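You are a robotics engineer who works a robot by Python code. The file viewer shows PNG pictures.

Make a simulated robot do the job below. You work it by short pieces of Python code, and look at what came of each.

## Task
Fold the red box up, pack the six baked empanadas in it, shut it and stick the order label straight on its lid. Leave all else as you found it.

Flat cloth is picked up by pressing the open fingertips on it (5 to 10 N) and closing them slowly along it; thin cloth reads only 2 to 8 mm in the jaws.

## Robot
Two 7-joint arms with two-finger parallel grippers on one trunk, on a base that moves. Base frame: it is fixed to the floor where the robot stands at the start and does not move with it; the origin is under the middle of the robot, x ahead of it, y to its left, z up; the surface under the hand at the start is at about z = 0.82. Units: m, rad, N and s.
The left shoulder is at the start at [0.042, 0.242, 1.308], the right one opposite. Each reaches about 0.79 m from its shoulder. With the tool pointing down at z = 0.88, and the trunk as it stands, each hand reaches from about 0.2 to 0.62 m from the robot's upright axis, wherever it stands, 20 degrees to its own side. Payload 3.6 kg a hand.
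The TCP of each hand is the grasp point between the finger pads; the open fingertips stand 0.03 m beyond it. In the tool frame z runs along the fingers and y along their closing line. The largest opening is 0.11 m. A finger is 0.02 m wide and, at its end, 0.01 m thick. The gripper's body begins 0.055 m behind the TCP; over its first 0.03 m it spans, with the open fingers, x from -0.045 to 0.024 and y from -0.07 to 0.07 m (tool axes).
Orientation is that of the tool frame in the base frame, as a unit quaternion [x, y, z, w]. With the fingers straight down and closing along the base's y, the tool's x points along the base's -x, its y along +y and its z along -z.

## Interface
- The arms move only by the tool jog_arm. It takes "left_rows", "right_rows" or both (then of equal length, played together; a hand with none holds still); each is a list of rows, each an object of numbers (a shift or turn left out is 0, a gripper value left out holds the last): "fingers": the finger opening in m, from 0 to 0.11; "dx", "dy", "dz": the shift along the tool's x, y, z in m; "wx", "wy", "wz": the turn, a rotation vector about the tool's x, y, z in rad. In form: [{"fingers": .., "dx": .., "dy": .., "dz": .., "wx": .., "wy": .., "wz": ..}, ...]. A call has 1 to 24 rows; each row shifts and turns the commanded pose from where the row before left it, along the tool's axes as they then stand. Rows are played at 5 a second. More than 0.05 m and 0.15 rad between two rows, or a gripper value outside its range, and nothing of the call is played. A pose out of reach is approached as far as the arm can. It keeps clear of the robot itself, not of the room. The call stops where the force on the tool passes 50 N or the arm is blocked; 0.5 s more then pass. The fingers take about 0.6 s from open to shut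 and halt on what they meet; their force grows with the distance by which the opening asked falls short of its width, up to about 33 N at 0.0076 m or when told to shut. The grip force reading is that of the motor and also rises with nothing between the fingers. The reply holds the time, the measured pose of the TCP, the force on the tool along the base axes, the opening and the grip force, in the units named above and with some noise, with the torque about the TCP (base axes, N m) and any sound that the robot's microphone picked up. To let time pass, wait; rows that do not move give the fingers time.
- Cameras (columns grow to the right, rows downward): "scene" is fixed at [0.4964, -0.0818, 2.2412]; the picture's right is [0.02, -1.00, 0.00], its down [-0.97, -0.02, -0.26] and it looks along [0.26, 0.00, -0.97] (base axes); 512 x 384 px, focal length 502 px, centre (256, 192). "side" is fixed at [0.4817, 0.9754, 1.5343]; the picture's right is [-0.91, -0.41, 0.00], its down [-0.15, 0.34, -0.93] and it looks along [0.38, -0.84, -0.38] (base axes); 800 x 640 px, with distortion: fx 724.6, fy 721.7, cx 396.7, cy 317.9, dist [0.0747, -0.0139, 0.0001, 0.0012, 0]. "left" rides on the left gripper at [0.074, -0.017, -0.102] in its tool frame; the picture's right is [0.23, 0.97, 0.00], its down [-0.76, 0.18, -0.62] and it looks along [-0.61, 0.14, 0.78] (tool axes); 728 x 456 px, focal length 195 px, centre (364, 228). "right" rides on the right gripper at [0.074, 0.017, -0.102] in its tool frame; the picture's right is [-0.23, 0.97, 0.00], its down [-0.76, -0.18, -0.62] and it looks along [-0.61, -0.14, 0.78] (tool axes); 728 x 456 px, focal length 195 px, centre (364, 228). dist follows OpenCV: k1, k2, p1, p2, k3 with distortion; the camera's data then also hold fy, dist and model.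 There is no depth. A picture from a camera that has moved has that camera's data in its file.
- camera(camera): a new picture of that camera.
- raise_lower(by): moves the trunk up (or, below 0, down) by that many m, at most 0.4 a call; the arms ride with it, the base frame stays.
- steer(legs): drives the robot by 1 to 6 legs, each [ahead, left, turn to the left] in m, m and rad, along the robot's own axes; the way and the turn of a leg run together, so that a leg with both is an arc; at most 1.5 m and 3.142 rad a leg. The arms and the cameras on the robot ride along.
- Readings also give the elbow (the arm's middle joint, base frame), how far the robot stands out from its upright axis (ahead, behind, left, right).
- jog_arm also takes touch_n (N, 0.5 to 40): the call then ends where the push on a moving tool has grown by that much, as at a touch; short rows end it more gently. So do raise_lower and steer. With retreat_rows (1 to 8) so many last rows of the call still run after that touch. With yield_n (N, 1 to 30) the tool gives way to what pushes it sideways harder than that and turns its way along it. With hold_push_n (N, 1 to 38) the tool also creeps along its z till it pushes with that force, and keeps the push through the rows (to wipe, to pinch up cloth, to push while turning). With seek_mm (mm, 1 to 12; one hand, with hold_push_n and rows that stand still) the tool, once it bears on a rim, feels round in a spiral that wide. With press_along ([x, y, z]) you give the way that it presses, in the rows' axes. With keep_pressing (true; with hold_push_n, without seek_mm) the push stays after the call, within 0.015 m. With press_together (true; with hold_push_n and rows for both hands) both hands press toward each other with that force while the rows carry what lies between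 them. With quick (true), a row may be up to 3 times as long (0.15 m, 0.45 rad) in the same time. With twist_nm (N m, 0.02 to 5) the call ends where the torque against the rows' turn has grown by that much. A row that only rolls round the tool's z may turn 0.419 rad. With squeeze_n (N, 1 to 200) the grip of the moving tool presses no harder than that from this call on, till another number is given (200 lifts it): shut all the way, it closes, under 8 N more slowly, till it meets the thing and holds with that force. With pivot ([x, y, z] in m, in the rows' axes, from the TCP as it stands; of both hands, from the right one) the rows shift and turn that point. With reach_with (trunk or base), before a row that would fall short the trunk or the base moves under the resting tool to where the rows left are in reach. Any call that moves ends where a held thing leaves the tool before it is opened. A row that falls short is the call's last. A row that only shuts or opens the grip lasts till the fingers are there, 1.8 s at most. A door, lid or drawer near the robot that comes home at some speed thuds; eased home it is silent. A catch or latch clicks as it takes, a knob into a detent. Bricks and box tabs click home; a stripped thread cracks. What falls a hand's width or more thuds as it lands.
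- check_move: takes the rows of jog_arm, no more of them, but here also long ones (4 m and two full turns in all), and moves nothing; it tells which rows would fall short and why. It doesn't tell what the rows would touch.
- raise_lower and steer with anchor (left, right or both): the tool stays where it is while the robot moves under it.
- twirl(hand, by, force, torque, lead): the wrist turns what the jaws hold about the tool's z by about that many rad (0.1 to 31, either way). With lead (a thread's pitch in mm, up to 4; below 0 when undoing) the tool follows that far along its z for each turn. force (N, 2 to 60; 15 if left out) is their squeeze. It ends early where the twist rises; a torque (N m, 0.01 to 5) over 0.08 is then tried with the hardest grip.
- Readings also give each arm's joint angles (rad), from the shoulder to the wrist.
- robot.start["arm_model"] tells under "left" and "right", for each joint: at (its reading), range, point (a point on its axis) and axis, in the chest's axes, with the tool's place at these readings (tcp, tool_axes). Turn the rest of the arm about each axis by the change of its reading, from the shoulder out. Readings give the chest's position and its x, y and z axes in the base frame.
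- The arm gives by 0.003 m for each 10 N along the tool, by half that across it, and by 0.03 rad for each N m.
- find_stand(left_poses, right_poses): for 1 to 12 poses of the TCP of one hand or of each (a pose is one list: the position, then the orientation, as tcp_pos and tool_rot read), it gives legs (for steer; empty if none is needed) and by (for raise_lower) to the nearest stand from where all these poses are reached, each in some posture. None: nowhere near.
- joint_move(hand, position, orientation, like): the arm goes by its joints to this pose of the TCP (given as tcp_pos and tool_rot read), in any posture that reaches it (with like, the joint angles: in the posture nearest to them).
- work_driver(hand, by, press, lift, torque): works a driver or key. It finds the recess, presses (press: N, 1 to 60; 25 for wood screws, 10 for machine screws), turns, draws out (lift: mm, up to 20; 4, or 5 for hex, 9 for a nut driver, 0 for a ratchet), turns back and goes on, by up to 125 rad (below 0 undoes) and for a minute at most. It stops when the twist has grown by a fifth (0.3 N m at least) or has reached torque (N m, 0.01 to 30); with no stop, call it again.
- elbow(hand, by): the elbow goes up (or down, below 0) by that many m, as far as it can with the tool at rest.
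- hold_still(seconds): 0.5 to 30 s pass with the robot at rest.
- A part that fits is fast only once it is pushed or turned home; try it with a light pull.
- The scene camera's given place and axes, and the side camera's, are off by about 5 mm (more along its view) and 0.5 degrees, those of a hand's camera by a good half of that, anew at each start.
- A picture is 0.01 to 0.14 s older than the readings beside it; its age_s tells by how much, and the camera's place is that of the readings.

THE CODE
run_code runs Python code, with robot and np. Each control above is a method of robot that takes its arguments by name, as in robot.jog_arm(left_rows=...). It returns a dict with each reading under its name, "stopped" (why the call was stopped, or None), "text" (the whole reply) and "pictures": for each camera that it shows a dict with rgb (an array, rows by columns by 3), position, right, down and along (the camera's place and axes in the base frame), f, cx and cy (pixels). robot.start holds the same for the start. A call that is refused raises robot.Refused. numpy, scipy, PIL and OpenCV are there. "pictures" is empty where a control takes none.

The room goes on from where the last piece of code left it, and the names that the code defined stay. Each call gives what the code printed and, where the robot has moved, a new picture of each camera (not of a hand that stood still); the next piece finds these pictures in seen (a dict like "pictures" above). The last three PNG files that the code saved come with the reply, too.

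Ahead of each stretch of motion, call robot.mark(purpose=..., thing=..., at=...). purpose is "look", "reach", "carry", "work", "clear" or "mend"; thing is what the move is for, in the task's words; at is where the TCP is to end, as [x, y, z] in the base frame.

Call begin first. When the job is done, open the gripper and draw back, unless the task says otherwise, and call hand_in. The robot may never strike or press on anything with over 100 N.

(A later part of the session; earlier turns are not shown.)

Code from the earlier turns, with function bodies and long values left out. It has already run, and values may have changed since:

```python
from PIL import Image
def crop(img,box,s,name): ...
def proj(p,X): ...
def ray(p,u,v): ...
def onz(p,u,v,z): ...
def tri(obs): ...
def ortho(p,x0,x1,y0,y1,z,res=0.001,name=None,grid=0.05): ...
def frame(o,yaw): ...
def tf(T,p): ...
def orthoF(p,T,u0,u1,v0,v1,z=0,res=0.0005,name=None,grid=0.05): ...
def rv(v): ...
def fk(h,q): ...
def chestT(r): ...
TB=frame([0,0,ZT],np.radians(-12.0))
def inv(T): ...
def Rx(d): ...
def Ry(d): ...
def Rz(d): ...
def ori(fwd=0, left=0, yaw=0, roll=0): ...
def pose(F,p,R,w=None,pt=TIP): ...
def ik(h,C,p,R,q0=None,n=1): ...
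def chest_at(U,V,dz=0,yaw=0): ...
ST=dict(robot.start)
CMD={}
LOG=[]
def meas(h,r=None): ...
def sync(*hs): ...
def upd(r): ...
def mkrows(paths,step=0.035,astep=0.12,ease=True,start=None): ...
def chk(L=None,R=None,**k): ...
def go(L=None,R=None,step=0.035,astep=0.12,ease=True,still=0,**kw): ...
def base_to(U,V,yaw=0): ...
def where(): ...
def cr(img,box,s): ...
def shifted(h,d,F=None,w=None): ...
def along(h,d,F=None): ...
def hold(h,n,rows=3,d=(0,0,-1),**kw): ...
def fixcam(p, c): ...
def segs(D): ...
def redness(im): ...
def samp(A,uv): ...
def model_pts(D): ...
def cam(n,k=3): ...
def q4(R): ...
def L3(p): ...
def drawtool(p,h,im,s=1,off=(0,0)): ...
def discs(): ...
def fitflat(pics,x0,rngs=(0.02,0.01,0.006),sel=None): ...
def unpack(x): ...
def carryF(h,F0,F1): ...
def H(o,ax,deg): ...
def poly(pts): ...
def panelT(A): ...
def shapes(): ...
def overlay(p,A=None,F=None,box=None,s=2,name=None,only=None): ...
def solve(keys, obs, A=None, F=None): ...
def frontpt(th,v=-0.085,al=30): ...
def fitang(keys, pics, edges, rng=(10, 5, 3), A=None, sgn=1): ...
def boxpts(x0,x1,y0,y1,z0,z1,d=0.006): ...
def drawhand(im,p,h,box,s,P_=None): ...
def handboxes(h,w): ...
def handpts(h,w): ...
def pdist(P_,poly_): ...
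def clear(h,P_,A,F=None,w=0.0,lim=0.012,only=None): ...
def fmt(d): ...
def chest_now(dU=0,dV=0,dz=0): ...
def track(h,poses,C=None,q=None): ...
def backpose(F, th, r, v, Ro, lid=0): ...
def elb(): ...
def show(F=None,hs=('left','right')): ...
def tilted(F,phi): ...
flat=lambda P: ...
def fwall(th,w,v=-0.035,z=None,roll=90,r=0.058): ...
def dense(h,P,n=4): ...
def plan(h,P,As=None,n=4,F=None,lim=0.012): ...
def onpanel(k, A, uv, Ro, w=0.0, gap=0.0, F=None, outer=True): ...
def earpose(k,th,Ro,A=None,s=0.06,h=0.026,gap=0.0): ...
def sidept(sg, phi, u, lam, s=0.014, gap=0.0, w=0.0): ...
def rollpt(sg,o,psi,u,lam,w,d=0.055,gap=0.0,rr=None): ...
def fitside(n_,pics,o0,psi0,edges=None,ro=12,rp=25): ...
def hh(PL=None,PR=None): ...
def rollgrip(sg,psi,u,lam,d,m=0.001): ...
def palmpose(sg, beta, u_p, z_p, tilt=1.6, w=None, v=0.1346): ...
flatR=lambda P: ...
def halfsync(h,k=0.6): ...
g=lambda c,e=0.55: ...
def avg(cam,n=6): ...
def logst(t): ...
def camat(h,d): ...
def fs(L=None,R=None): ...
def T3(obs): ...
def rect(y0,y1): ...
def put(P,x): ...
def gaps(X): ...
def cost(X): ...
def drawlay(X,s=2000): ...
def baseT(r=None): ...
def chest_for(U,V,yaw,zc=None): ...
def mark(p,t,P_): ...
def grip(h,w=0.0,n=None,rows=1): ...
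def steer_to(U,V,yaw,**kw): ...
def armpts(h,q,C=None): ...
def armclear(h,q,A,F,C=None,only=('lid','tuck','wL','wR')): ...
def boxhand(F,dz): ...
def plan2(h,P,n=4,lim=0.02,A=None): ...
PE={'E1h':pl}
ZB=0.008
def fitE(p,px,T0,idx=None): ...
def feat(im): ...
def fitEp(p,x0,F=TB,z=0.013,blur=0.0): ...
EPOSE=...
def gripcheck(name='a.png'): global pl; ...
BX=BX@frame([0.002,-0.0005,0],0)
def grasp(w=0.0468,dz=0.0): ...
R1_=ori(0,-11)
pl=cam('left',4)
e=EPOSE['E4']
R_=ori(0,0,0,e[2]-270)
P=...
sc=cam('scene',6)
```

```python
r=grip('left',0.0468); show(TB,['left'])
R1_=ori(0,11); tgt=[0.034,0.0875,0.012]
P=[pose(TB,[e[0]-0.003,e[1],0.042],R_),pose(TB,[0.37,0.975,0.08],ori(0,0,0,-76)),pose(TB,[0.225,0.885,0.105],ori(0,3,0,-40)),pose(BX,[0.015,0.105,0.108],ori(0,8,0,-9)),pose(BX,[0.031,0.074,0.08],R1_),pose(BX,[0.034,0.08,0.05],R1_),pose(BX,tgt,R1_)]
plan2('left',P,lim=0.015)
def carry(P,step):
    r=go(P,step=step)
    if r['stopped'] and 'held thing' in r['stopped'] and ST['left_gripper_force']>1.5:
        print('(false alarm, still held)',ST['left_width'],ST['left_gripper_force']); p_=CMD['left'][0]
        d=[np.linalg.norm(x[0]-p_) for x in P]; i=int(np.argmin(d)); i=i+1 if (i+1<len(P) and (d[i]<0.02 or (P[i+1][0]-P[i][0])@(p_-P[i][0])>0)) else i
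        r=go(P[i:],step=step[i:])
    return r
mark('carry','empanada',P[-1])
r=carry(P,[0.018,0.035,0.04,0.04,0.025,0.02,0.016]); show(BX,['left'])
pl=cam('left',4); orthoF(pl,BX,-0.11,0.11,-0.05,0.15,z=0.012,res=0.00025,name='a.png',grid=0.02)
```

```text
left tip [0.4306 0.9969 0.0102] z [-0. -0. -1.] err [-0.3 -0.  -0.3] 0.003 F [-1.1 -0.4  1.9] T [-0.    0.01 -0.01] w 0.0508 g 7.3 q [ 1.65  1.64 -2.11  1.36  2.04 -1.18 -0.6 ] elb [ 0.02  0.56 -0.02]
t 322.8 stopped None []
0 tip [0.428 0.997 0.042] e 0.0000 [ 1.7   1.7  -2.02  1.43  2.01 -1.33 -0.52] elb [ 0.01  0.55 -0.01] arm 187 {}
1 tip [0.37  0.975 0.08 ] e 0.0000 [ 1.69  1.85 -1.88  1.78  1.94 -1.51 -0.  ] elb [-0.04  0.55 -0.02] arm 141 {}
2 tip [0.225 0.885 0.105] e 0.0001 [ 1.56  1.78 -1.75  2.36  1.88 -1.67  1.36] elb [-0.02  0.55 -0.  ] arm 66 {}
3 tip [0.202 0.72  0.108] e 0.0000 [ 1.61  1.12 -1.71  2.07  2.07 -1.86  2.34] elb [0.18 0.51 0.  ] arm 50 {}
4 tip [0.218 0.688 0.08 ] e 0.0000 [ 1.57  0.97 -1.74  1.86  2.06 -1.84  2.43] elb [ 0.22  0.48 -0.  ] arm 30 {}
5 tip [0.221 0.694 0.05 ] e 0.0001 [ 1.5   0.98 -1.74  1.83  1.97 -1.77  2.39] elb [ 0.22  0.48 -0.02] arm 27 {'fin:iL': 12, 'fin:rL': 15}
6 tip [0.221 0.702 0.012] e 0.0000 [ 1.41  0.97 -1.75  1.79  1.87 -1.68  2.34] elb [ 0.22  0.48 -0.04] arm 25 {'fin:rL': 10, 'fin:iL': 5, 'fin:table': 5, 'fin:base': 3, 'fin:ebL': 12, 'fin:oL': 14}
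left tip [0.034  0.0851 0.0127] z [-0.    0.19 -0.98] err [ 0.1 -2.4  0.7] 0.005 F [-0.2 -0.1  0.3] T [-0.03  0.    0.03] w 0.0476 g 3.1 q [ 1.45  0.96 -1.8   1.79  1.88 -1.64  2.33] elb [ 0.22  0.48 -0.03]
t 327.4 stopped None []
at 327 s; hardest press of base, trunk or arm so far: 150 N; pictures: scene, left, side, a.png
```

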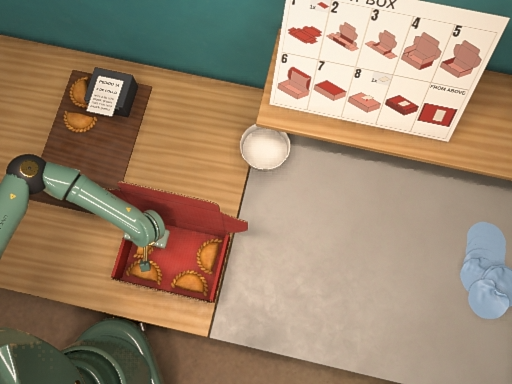

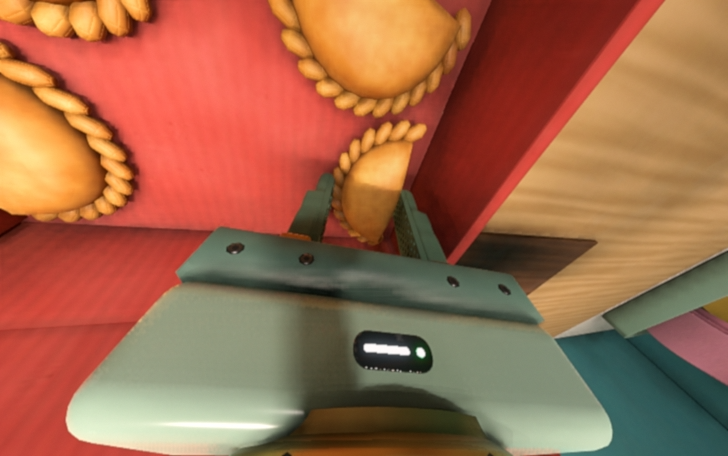

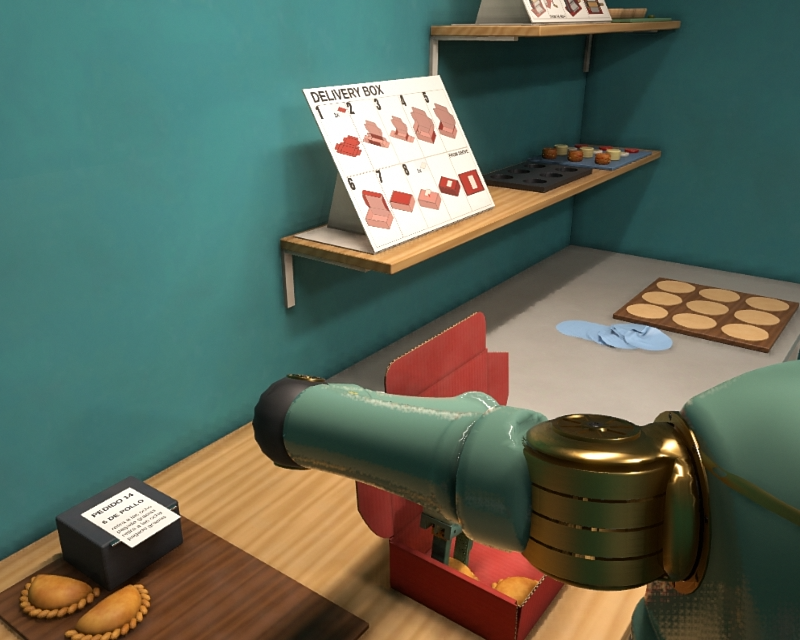

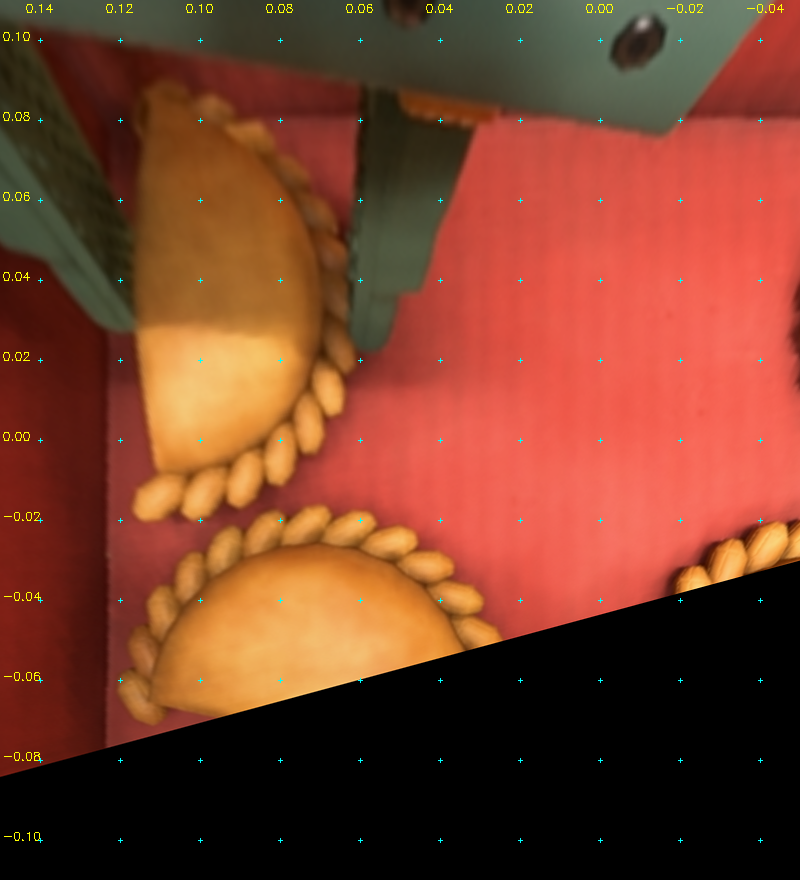

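```python
orthoF(PE['E4g'],TB,0.46,0.70,0.93,1.10,z=0.013,res=0.00025,name='b.png',grid=0.02)
mark('clear','empanada',pose(BX,[0.025,0.075,0.095],R1_))
r=go([pose(BX,[0.034,0.0895,0.012],R1_)],ease=False)
r=grip('left',0.059); show(BX,['left'])
e=EPOSE['E5']; R_=ori(6,0,0,e[2]-270)
P=[pose(BX,[0.034,0.083,0.04],R1_),pose(BX,[0.022,0.078,0.095],ori(0,8,0,-5)),pose(TB,[0.19,0.80,0.11],ori(0,3,0,-28),0.074),pose(TB,[0.28,0.93,0.095],ori(2,0,0,-62)),pose(TB,[0.485,0.997,0.07],ori(6,0,0,-87)),pose(TB,[e[0]-0.002,e[1],0.046],R_),pose(TB,[e[0],e[1],ZB+0.0062],R_)]
plan2('left',P,lim=0.015); chk(P)
```

```text
left tip [0.0338 0.0874 0.0131] z [-0.    0.19 -0.98] err [-0.2 -2.   1.2] 0.004 F [ 0.3 -0.1  0.9] T [0.02 0.   0.03] w 0.0583 g 0.0 q [ 1.45  0.96 -1.8   1.79  1.87 -1.64  2.33] elb [ 0.22  0.48 -0.03]
t 328.5 stopped None []
0 tip [0.221 0.698 0.04 ] e 0.0001 [ 1.51  0.97 -1.8   1.82  1.94 -1.71  2.36] elb [ 0.22  0.48 -0.02] arm 26 {'fin:table': 12, 'fin:base': 9, 'fin:ebL': 8, 'fin:oL': 10, 'fin:rL': 5, 'fin:iL': 0}
1 tip [0.209 0.692 0.095] e 0.0000 [ 1.62  1.02 -1.77  1.95  2.04 -1.79  2.36] elb [0.21 0.49 0.  ] arm 30 {'fin:ebL': 14, 'fin:rL': 9, 'fin:iL': 6}
2 tip [0.19 0.8  0.11] e 0.0000 [ 1.58  1.45 -1.73  2.35  1.92 -1.73  1.91] elb [ 0.09  0.55 -0.  ] arm 52 {}
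3 tip [0.28  0.93  0.095] e 0.0001 [ 1.58  1.91 -1.79  2.2   1.81 -1.51  0.63] elb [-0.06  0.55 -0.01] arm 52 {}
4 tip [0.485 0.997 0.07 ] e 0.0001 [ 1.67  1.63 -1.93  1.27  2.   -1.32 -0.56] elb [ 0.03  0.55 -0.01] arm 102 {}
5 tip [0.518 1.    0.046] e 0.0001 [ 1.59  1.47 -2.01  0.99  2.16 -1.21 -0.8 ] elb [ 0.08  0.55 -0.01] arm 214 {}
6 tip [0.52  1.    0.014] e 0.0000 [ 1.49  1.4  -2.05  0.89  2.26 -1.1  -0.91] elb [ 0.1   0.54 -0.02] arm 203 {'fin:table': 9}
check: every row is in reach
at 329 s; hardest press of base, trunk or arm so far: 150 N; pictures: scene, left, side, b.png
```

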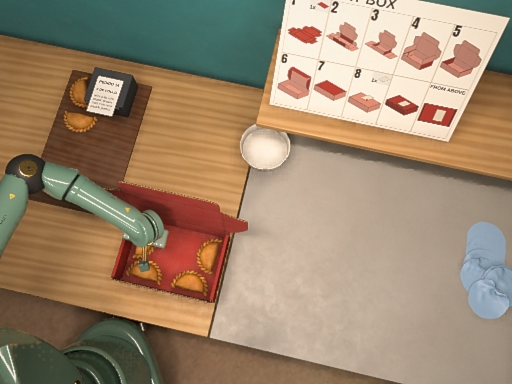

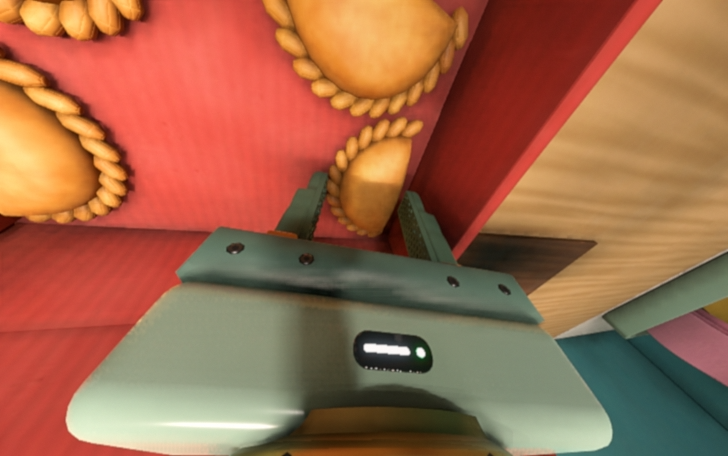

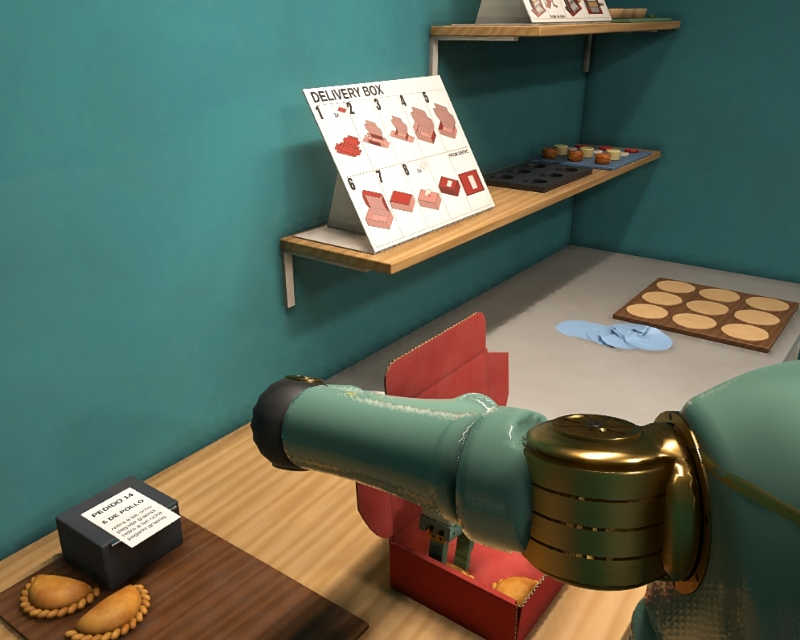

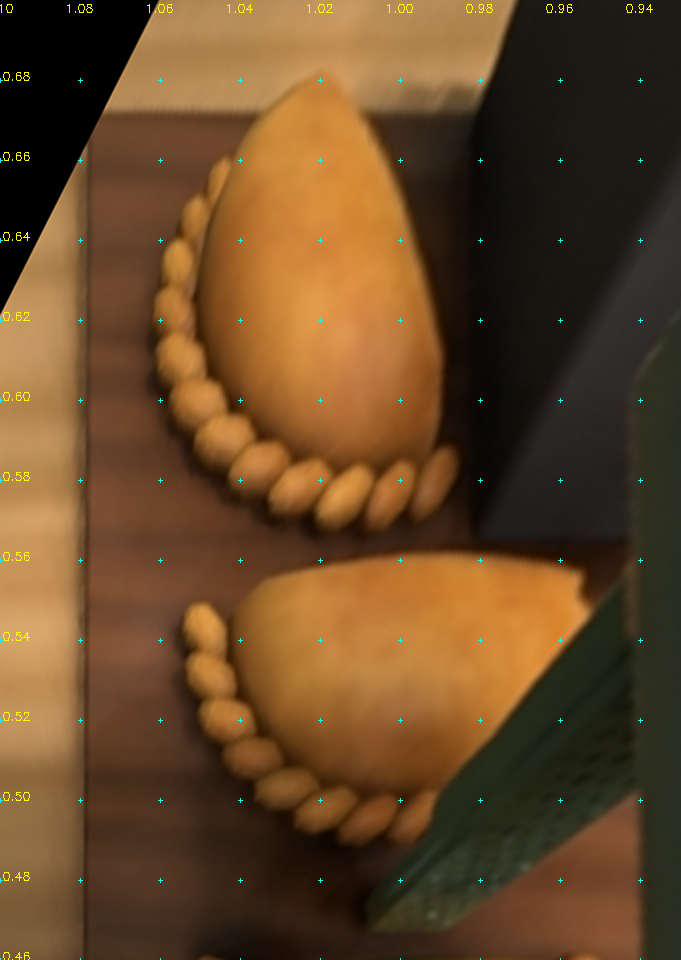

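```python
e=EPOSE['E5']=(0.5182,1.001,180.6)
P[2]=(P[2][0],P[2][1],0.069); P[-2]=pose(TB,[e[0]-0.002,e[1],0.046],R_); P[-1]=pose(TB,[e[0],e[1],ZB+0.0062],R_)
r=go(P[:1],step=0.018); mark('reach','empanada',P[-1])
r=go(P[1:],step=[0.03,0.04,0.045,0.04,0.018,0.013]); show(TB,['left']); gripcheck(); PE['E5g']=pl
sc=cam('scene',6); orthoF(sc,BX,-0.11,0.11,-0.15,0.15,z=0.007,res=0.0003,name='b.png',grid=0.02)
orthoF(pl,TB,0.46,0.70,0.93,1.10,z=0.013,res=0.00025,name='c.png',grid=0.02)
```

```text
left tip [0.5171 1.0013 0.0155] z [ 0.1   0.   -0.99] err [-1.1  0.2  1.3] 0.005 F [ 0.  -0.1  0. ] T [-0.01 -0.03  0.04] w 0.0688 g 0.0 q [ 1.52  1.41 -2.08  0.92  2.24 -1.1  -0.88] elb [ 0.09  0.54 -0.02]
t 334.3 stopped None []
at 334 s; hardest press of base, trunk or arm so far: 150 N; pictures: scene, left, side, a.png, b.png, c.png
```

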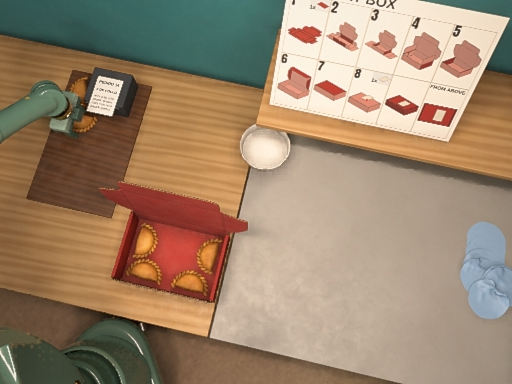

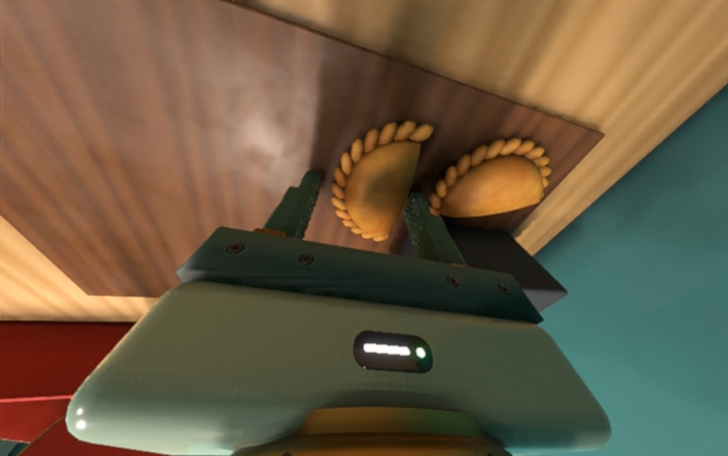

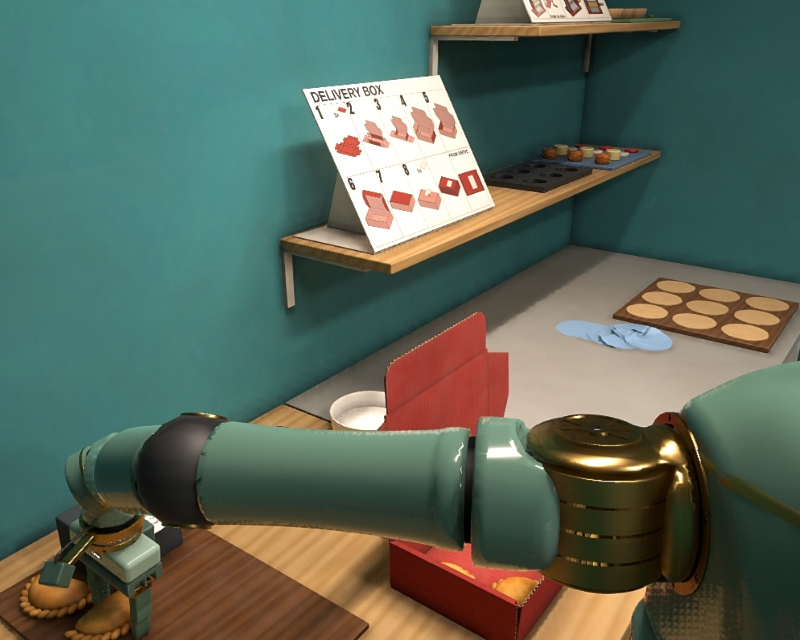

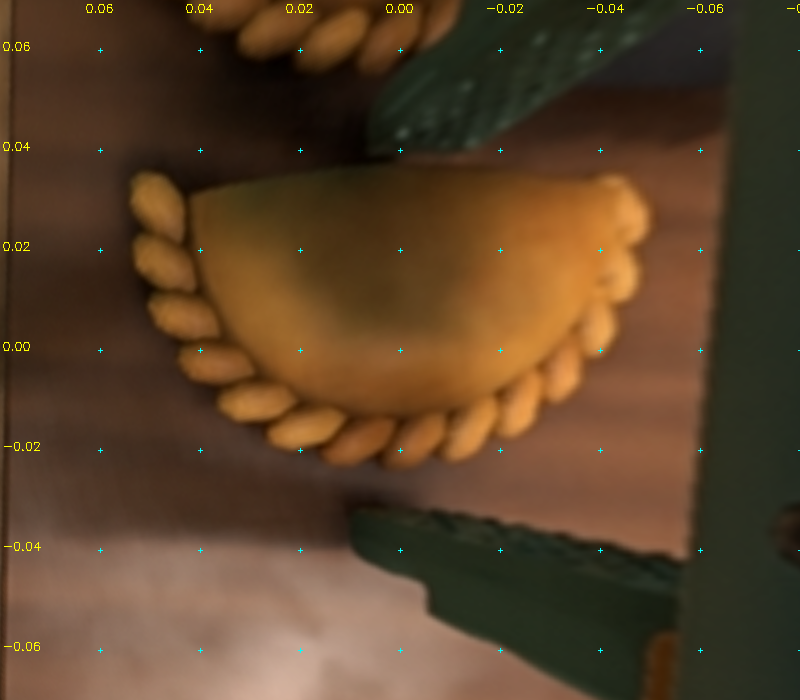

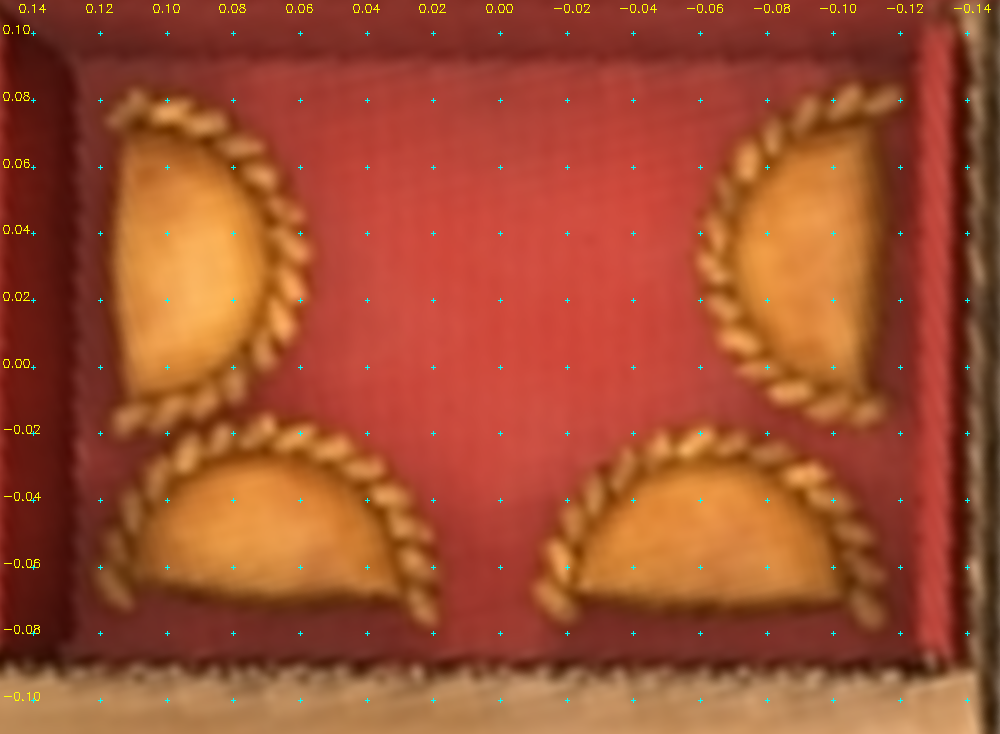

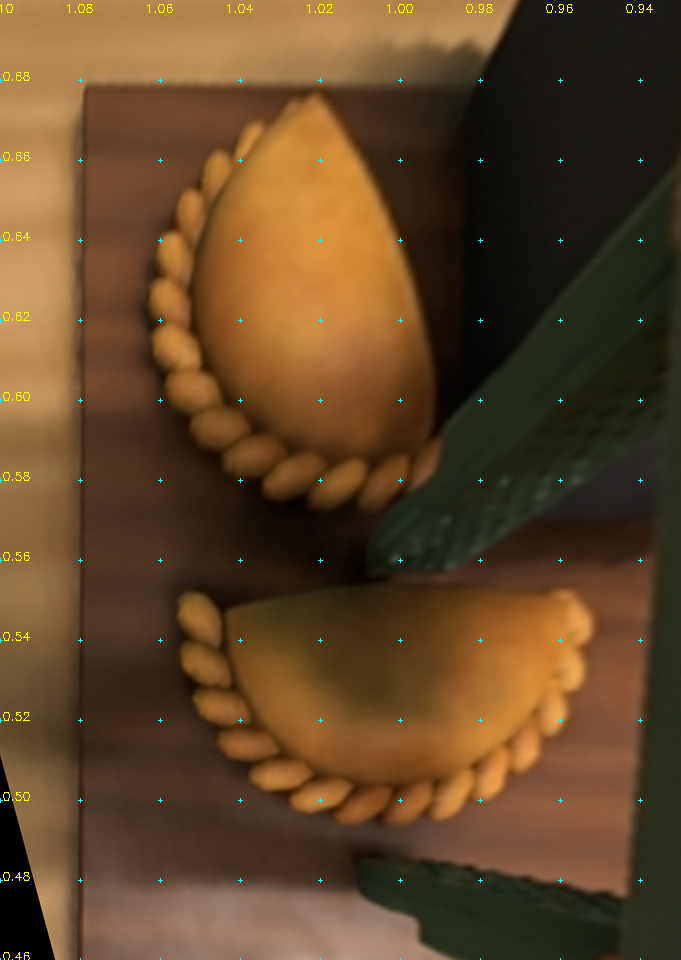

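```python
r=go([shifted('left',[0.0045,0,-0.0015])],ease=False)
r=grip('left',0.0468); show(TB,['left'])
R1_=ori(0,9); tgt=[0.0388,0.0295,0.0125]
P=[pose(TB,[e[0]-0.002,e[1]+0.002,0.045],R_),pose(TB,[0.44,0.985,0.078],ori(4,0,0,-80)),pose(TB,[0.235,0.89,0.105],ori(0,4,0,-42)),pose(BX,[0.012,0.10,0.108],ori(0,8,0,-11)),pose(BX,[0.034,0.025,0.08],R1_),pose(BX,[0.0385,0.024,0.048],R1_),pose(BX,tgt,R1_)]
plan2('left',P,lim=0.015)
mark('carry','empanada',P[-1])
r=carry(P,[0.018,0.035,0.04,0.04,0.028,0.02,0.015]); show(BX,['left'])
pl=cam('left',4); orthoF(pl,BX,-0.07,0.11,-0.10,0.13,z=0.010,res=0.00025,name='a.png',grid=0.02)
```

```text
left tip [0.5216 0.9996 0.0146] z [ 0.1  -0.   -0.99] err [-1.1 -1.3  1.9] 0.005 F [-0.6  0.8 -0.3] T [-0.03 -0.03  0.  ] w 0.0504 g 3.4 q [ 1.5   1.39 -2.07  0.88  2.28 -1.1  -0.92] elb [ 0.1   0.54 -0.02]
t 336.6 stopped None []
0 tip [0.516 1.003 0.045] e 0.0000 [ 1.62  1.49 -2.04  1.01  2.15 -1.21 -0.8 ] elb [ 0.07  0.55 -0.01] arm 207 {}
1 tip [0.44  0.985 0.078] e 0.0000 [ 1.73  1.74 -1.93  1.51  1.94 -1.43 -0.25] elb [-0.    0.55 -0.01] arm 178 {}
2 tip [0.235 0.89  0.105] e 0.0000 [ 1.61  1.77 -1.78  2.32  1.9  -1.7   1.31] elb [-0.01  0.55 -0.01] arm 62 {}
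3 tip [0.199 0.714 0.108] e 0.0001 [ 1.65  1.09 -1.76  2.06  2.07 -1.83  2.31] elb [0.19 0.5  0.01] arm 45 {}
4 tip [0.221 0.64  0.08 ] e 0.0000 [ 1.6   0.84 -1.76  1.7   2.07 -1.78  2.38] elb [0.25 0.46 0.  ] arm 26 {}
5 tip [0.226 0.638 0.048] e 0.0000 [ 1.53  0.82 -1.76  1.65  1.99 -1.72  2.33] elb [ 0.25  0.45 -0.02] arm 21 {}
6 tip [0.226 0.644 0.012] e 0.0000 [ 1.45  0.81 -1.76  1.61  1.91 -1.64  2.28] elb [ 0.25  0.45 -0.03] arm 21 {'fin:base': 4, 'fin:table': 7}
left tip [0.3106 0.3839 0.0583] z [ 0.1   0.01 -1.  ] err [0. 0. 0.] 0.0 F [ 0.9  0.3 -0.3] T [-0.02  0.02 -0.02] w 0.0555 g 0.0 q [ 1.66  1.58 -1.97  1.18  2.05 -1.29 -0.6 ] elb [ 0.05  0.55 -0.01]
t 337.9 stopped stopped in row 5 (left hand): the held thing left the tool; the commanded pose is now the measured one ['stopped in row 5 (left hand): the held thing left the tool; the commanded pose is now the measured one']
at 338 s; hardest press of base, trunk or arm so far: 150 N; pictures: scene, left, side, a.png
```

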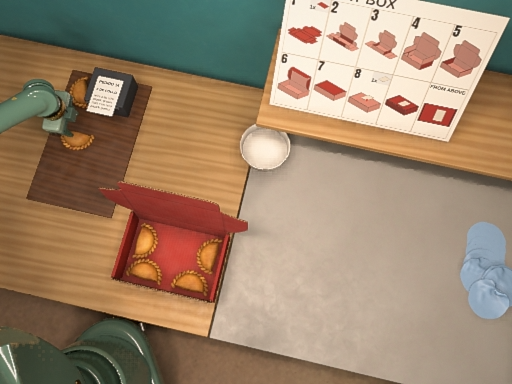

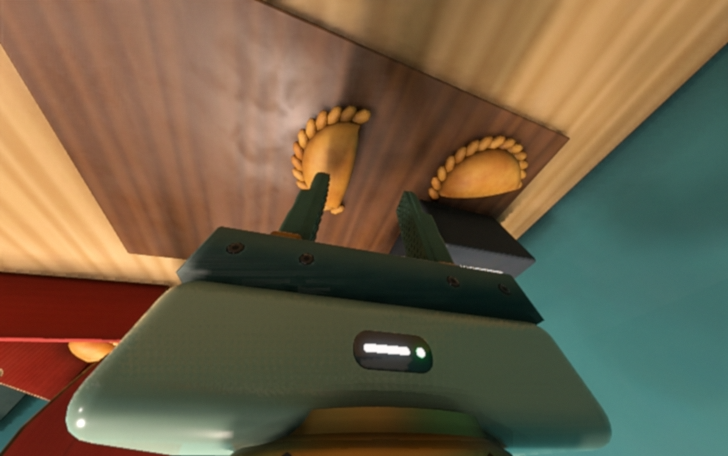

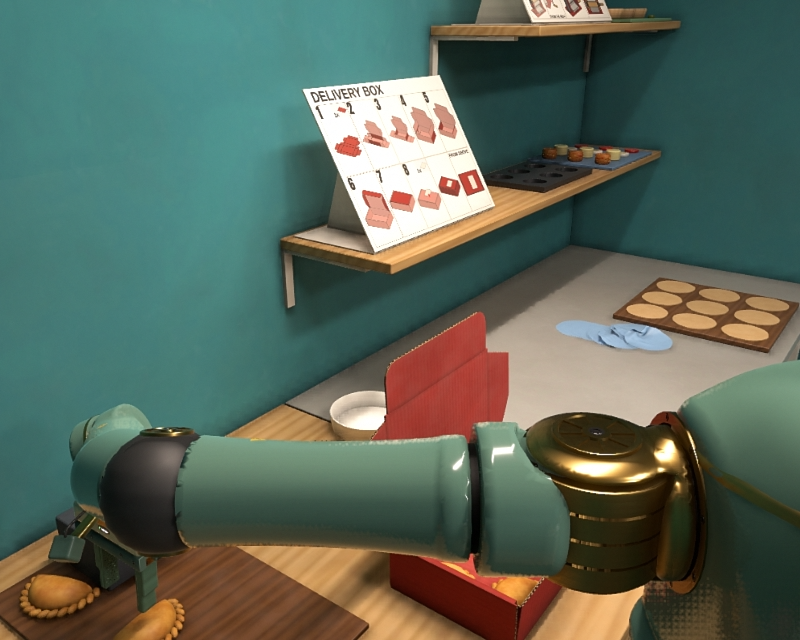

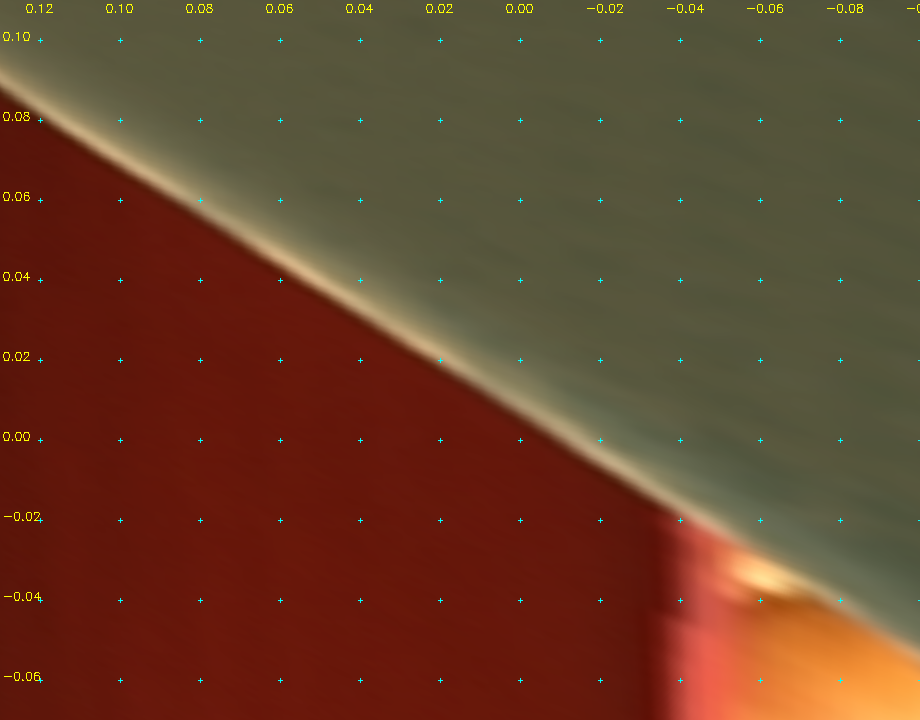

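```python
print(LOG[-1][:900]); print(LOG[-2][:600])
pl=cam('left',8); PE['E5drop']=pl; sc=cam('scene',8)
orthoF(pl,TB,0.41,0.70,0.92,1.10,z=0.013,res=0.00025,name='a.png',grid=0.02)
orthoF(sc,TB,0.41,0.70,0.92,1.10,z=0.013,res=0.0004,name='b.png',grid=0.02)
```

```text
t: 337.9
left_tcp_pos: [1.0678, 0.4631, 0.9082]
left_tool_rot: [0.753, 0.657, 0.032, 0.038]
left_ft_force: [0.9, 0.1, -0.3]
left_ft_torque: [-0.02, 0.02, -0.02]
left_width: 0.0555
left_gripper_force: 0.0
left_joint angles: [1.658, 1.578, -1.967, 1.176, 2.046, -1.288, -0.599]
left_elbow: [0.8287, 0.6225, 1.205]
right_tcp_pos: [0.1528, 0.0307, 1.0501]
right_tool_rot: [0.057, 0.998, 0.0, -0.001]
right_ft_force: [-0.7, 0.2, 0.3]
right_ft_torque: [0.0, 0.02, -0.04]
right_width: 0.04
right_gripper_force: 0.0
right_joint angles: [1.098, 1.166, -0.798, 2.283, 2.452, -2.403, 0.89]
right_elbow: [-0.114, 0.0956, 1.1534]
left joints allow a turn about the tool's z of: [2.269, -3.491]
trunk travel left (down, up): [-0.332, 0.431]
robot x, y, heading: [0.2824, 0.4837, -1.162]
stands out: [0.422, 0.285, 0.765, 0.593]
chest position: [0.3029, 0.4416, 1.2195]
chest axes: [[0.3955, -0.9104, -0.1211], [0.9
t: 336.6
left_tcp_pos: [1.0914, 0.4595, 0.8644]
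left_tool_rot: [0.771, 0.634, 0.032, 0.041]
left_ft_force: [-0.4, 0.9, -0.3]
left_mean force: [0.12, 0.14, -0.01]
left_ft_torque: [-0.03, -0.02, 0.0]
left_width: 0.0504
left_gripper_force: 3.4
left_joint angles: [1.499, 1.391, -2.066, 0.878, 2.285, -1.101, -0.916]
left_elbow: [0.836, 0.5686, 1.188]
right_tcp_pos: [0.1528, 0.0312, 1.05]
right_tool_rot: [0.057, 0.998, 0.0, -0.001]
right_ft_force: [0.1, 0.6, 0.9]
right_mean force: [-0.07, -0.22, -0.01]
right_ft_torque: [-0.01, 0.04, 0.05]
right_width: 0.04
right_gripper_force: 0.0
right_joint angles
at 338 s; hardest press of base, trunk or arm so far: 150 N; pictures: a.png, b.png
```

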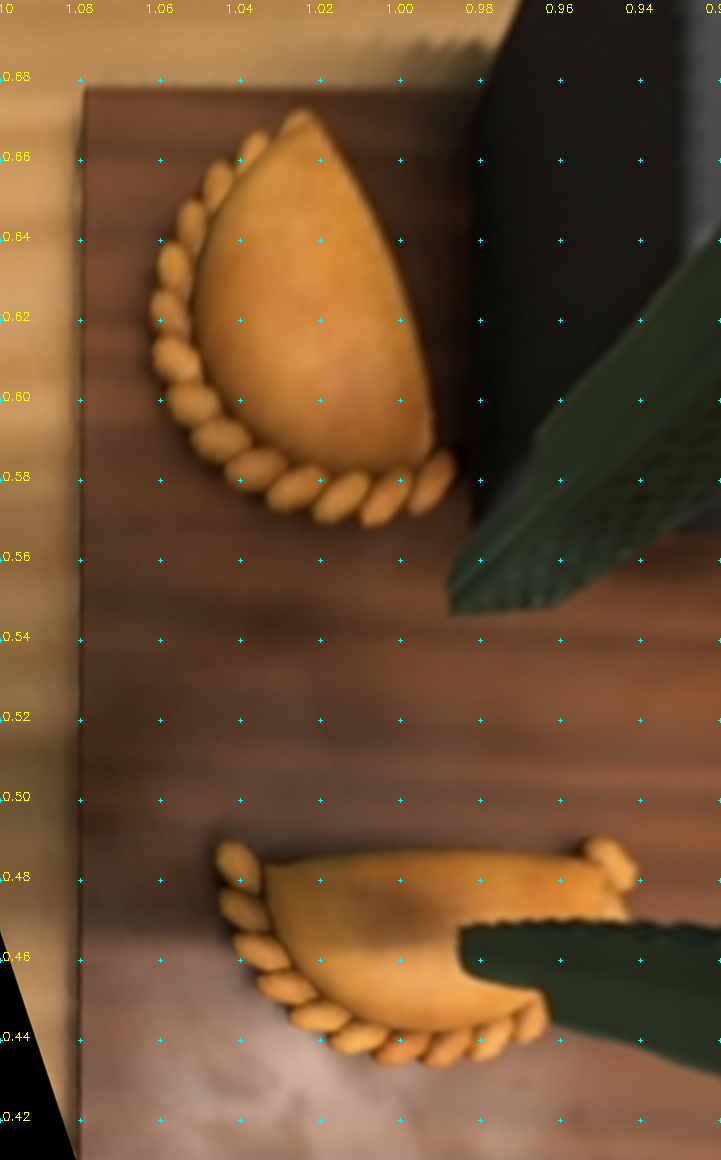

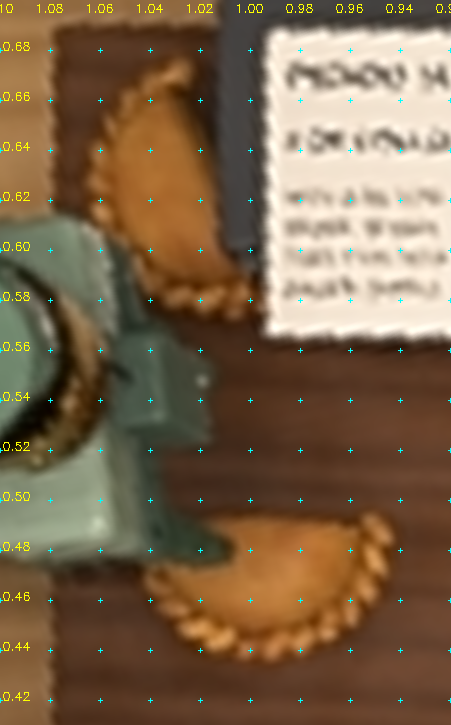

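```python
e=EPOSE['E5']=(0.4618,0.9925,180.3); R_=ori(2,0,0,e[2]-270)
P=[pose(TB,[0.468,0.994,0.056],ori(3,0,0,-89),0.076),pose(TB,[e[0],e[1],0.044],R_),pose(TB,[e[0],e[1],ZB+0.0035],R_)]
mark('mend','empanada',P[-1])
r=go(P,step=[0.015,0.012,0.015]); show(TB,['left']); gripcheck()
r=grip('left',0.0468,rows=5); show(TB,['left'])
```

```text
left tip [0.4585 0.9913 0.0132] z [ 0.03  0.   -1.  ] err [-3.1 -1.4  1.7] 0.007 F [ 0.2 -0.7  0.4] T [-0.03 -0.02 -0.01] w 0.0762 g 0.1 q [ 1.55  1.56 -2.03  1.24  2.08 -1.16 -0.67] elb [ 0.05  0.55 -0.01]
t 339.8 stopped None []
left tip [0.4589 0.9914 0.0134] z [ 0.03 -0.   -1.  ] err [-2.9 -1.1  1.9] 0.003 F [0.1 0.6 2. ] T [ 0.02 -0.01  0.  ] w 0.0469 g 3.1 q [ 1.55  1.56 -2.02  1.24  2.08 -1.16 -0.67] elb [ 0.05  0.55 -0.01]
t 342.5 stopped None []
at 343 s; hardest press of base, trunk or arm so far: 150 N; pictures: scene, left, side, a.png
```

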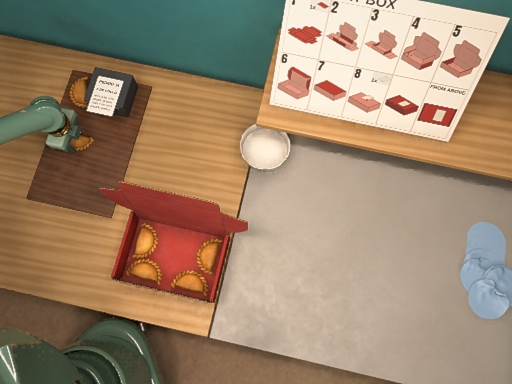

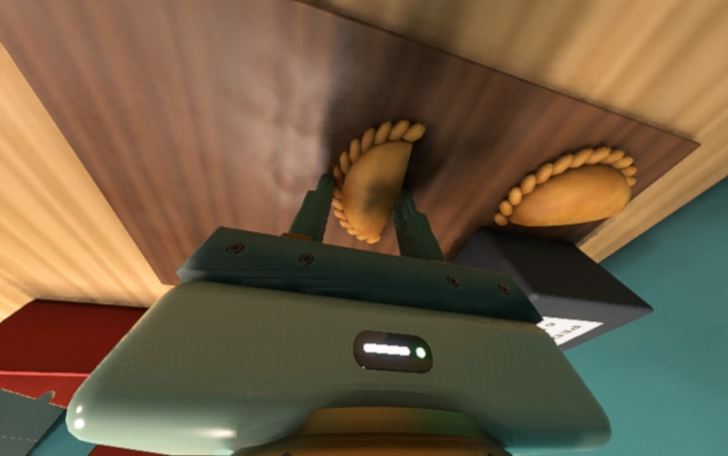

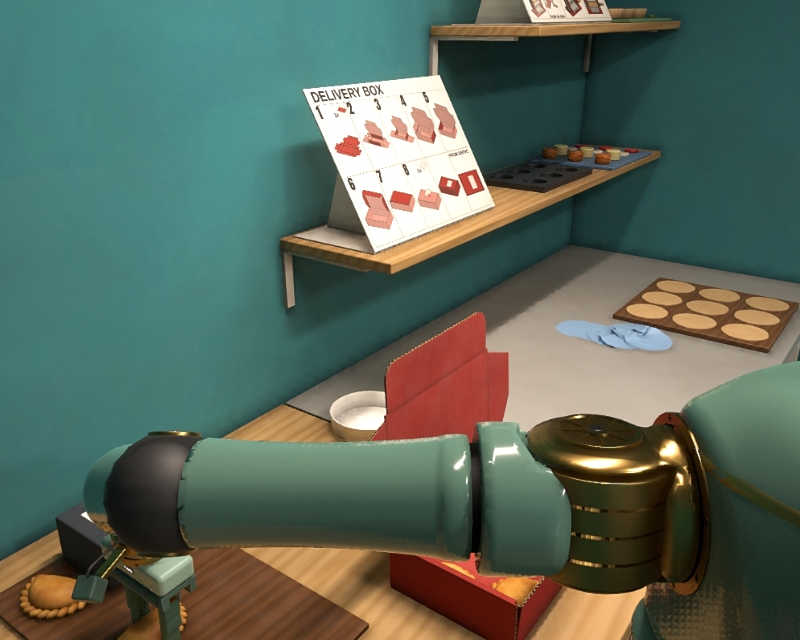

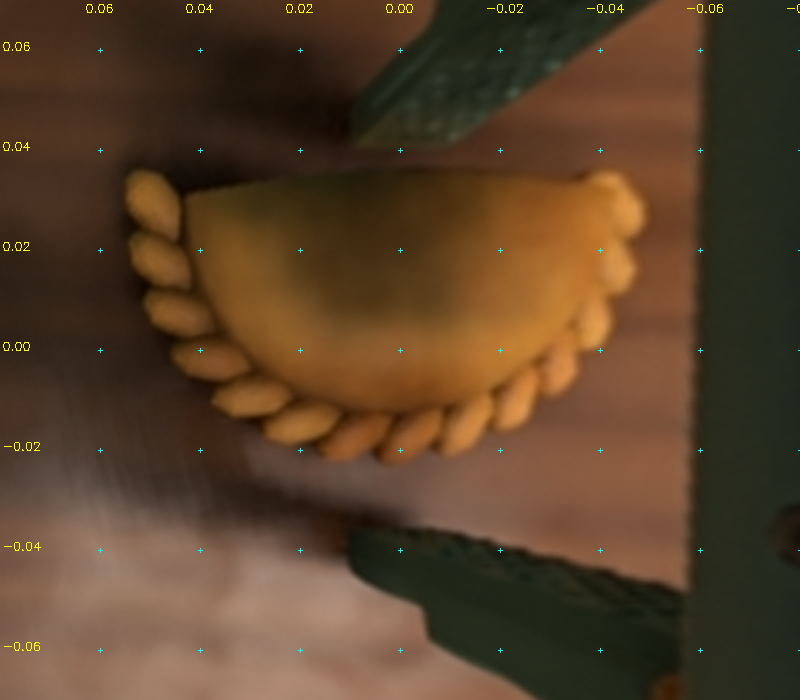

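```python
R1_=ori(0,9); tgt=[0.040,0.0295,0.0125]
P=[pose(TB,[e[0]-0.004,e[1],0.04],R_),pose(TB,[0.40,0.978,0.075],ori(1,0,0,-78)),pose(TB,[0.23,0.888,0.107],ori(0,4,0,-42)),pose(BX,[0.012,0.10,0.11],ori(0,8,0,-11)),pose(BX,[0.034,0.025,0.08],R1_),pose(BX,[0.039,0.024,0.048],R1_),pose(BX,tgt,R1_)]
mark('carry','empanada',P[-1])
r=carry(P,[0.016,0.032,0.04,0.04,0.028,0.02,0.015]); show(BX,['left'])
pl=cam('left',4); orthoF(pl,BX,-0.07,0.11,-0.10,0.13,z=0.010,res=0.00025,name='a.png',grid=0.02)
```

```text
left tip [0.0386 0.0294 0.016 ] z [-0.    0.16 -0.99] err [-1.4 -0.1  3.5] 0.004 F [-0.5 -0.1 -2. ] T [ 0.   -0.01 -0.01] w 0.0469 g 2.8 q [ 1.43  0.82 -1.71  1.62  1.91 -1.68  2.3 ] elb [ 0.25  0.45 -0.04]
t 347.3 stopped None []
at 347 s; hardest press of base, trunk or arm so far: 150 N; pictures: scene, left, side, a.png
```

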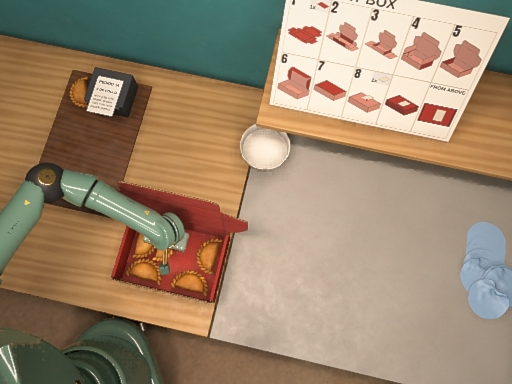

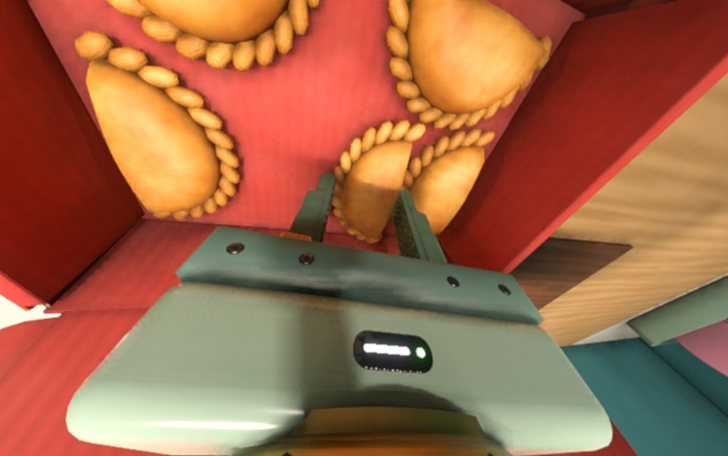

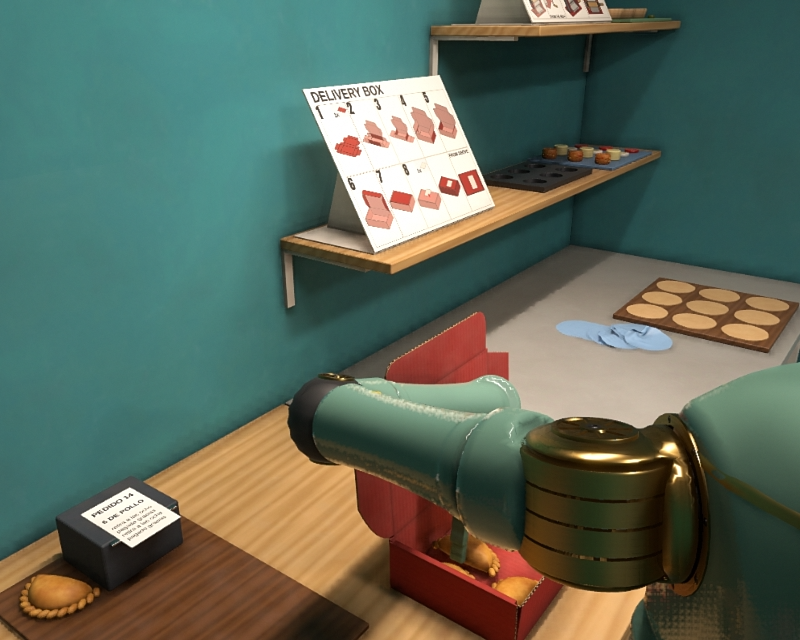

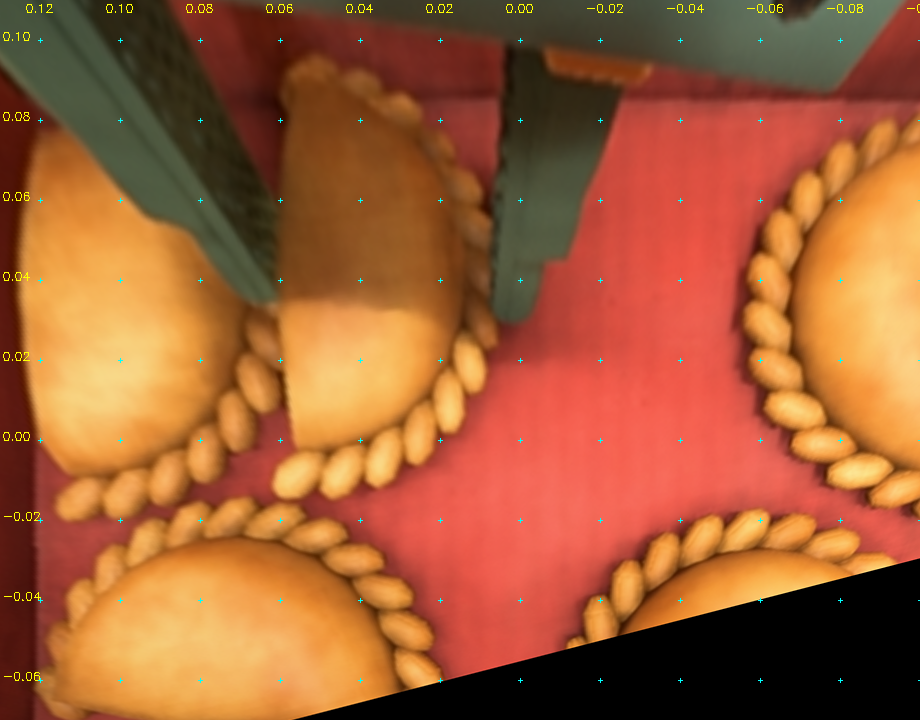

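```python
sd=cam('side',8); sc=cam('scene',8); PE['sd6']=sd; PE['sc6']=sc
Image.fromarray(cr(sd['rgb'],(40,465,200,600),7)).save('a.png')
Image.fromarray(cr(PE['E3up']['rgb'],(440,85,728,305),4)).save('b.png')
Image.fromarray(np.hstack([cr(sc['rgb'],(60,55,150,130),8),cr(PE['E1h']['rgb'],(495,215,695,340),4)[:,:,:].repeat(1,0).__array__().copy()[:500].tolist() and np.pad(cr(PE['E1h']['rgb'],(495,215,695,340),4),((0,100),(0,0),(0,0)))])).save('c.png')
```

```text
at 347 s; hardest press of base, trunk or arm so far: 150 N; pictures: a.png, b.png, c.png
```

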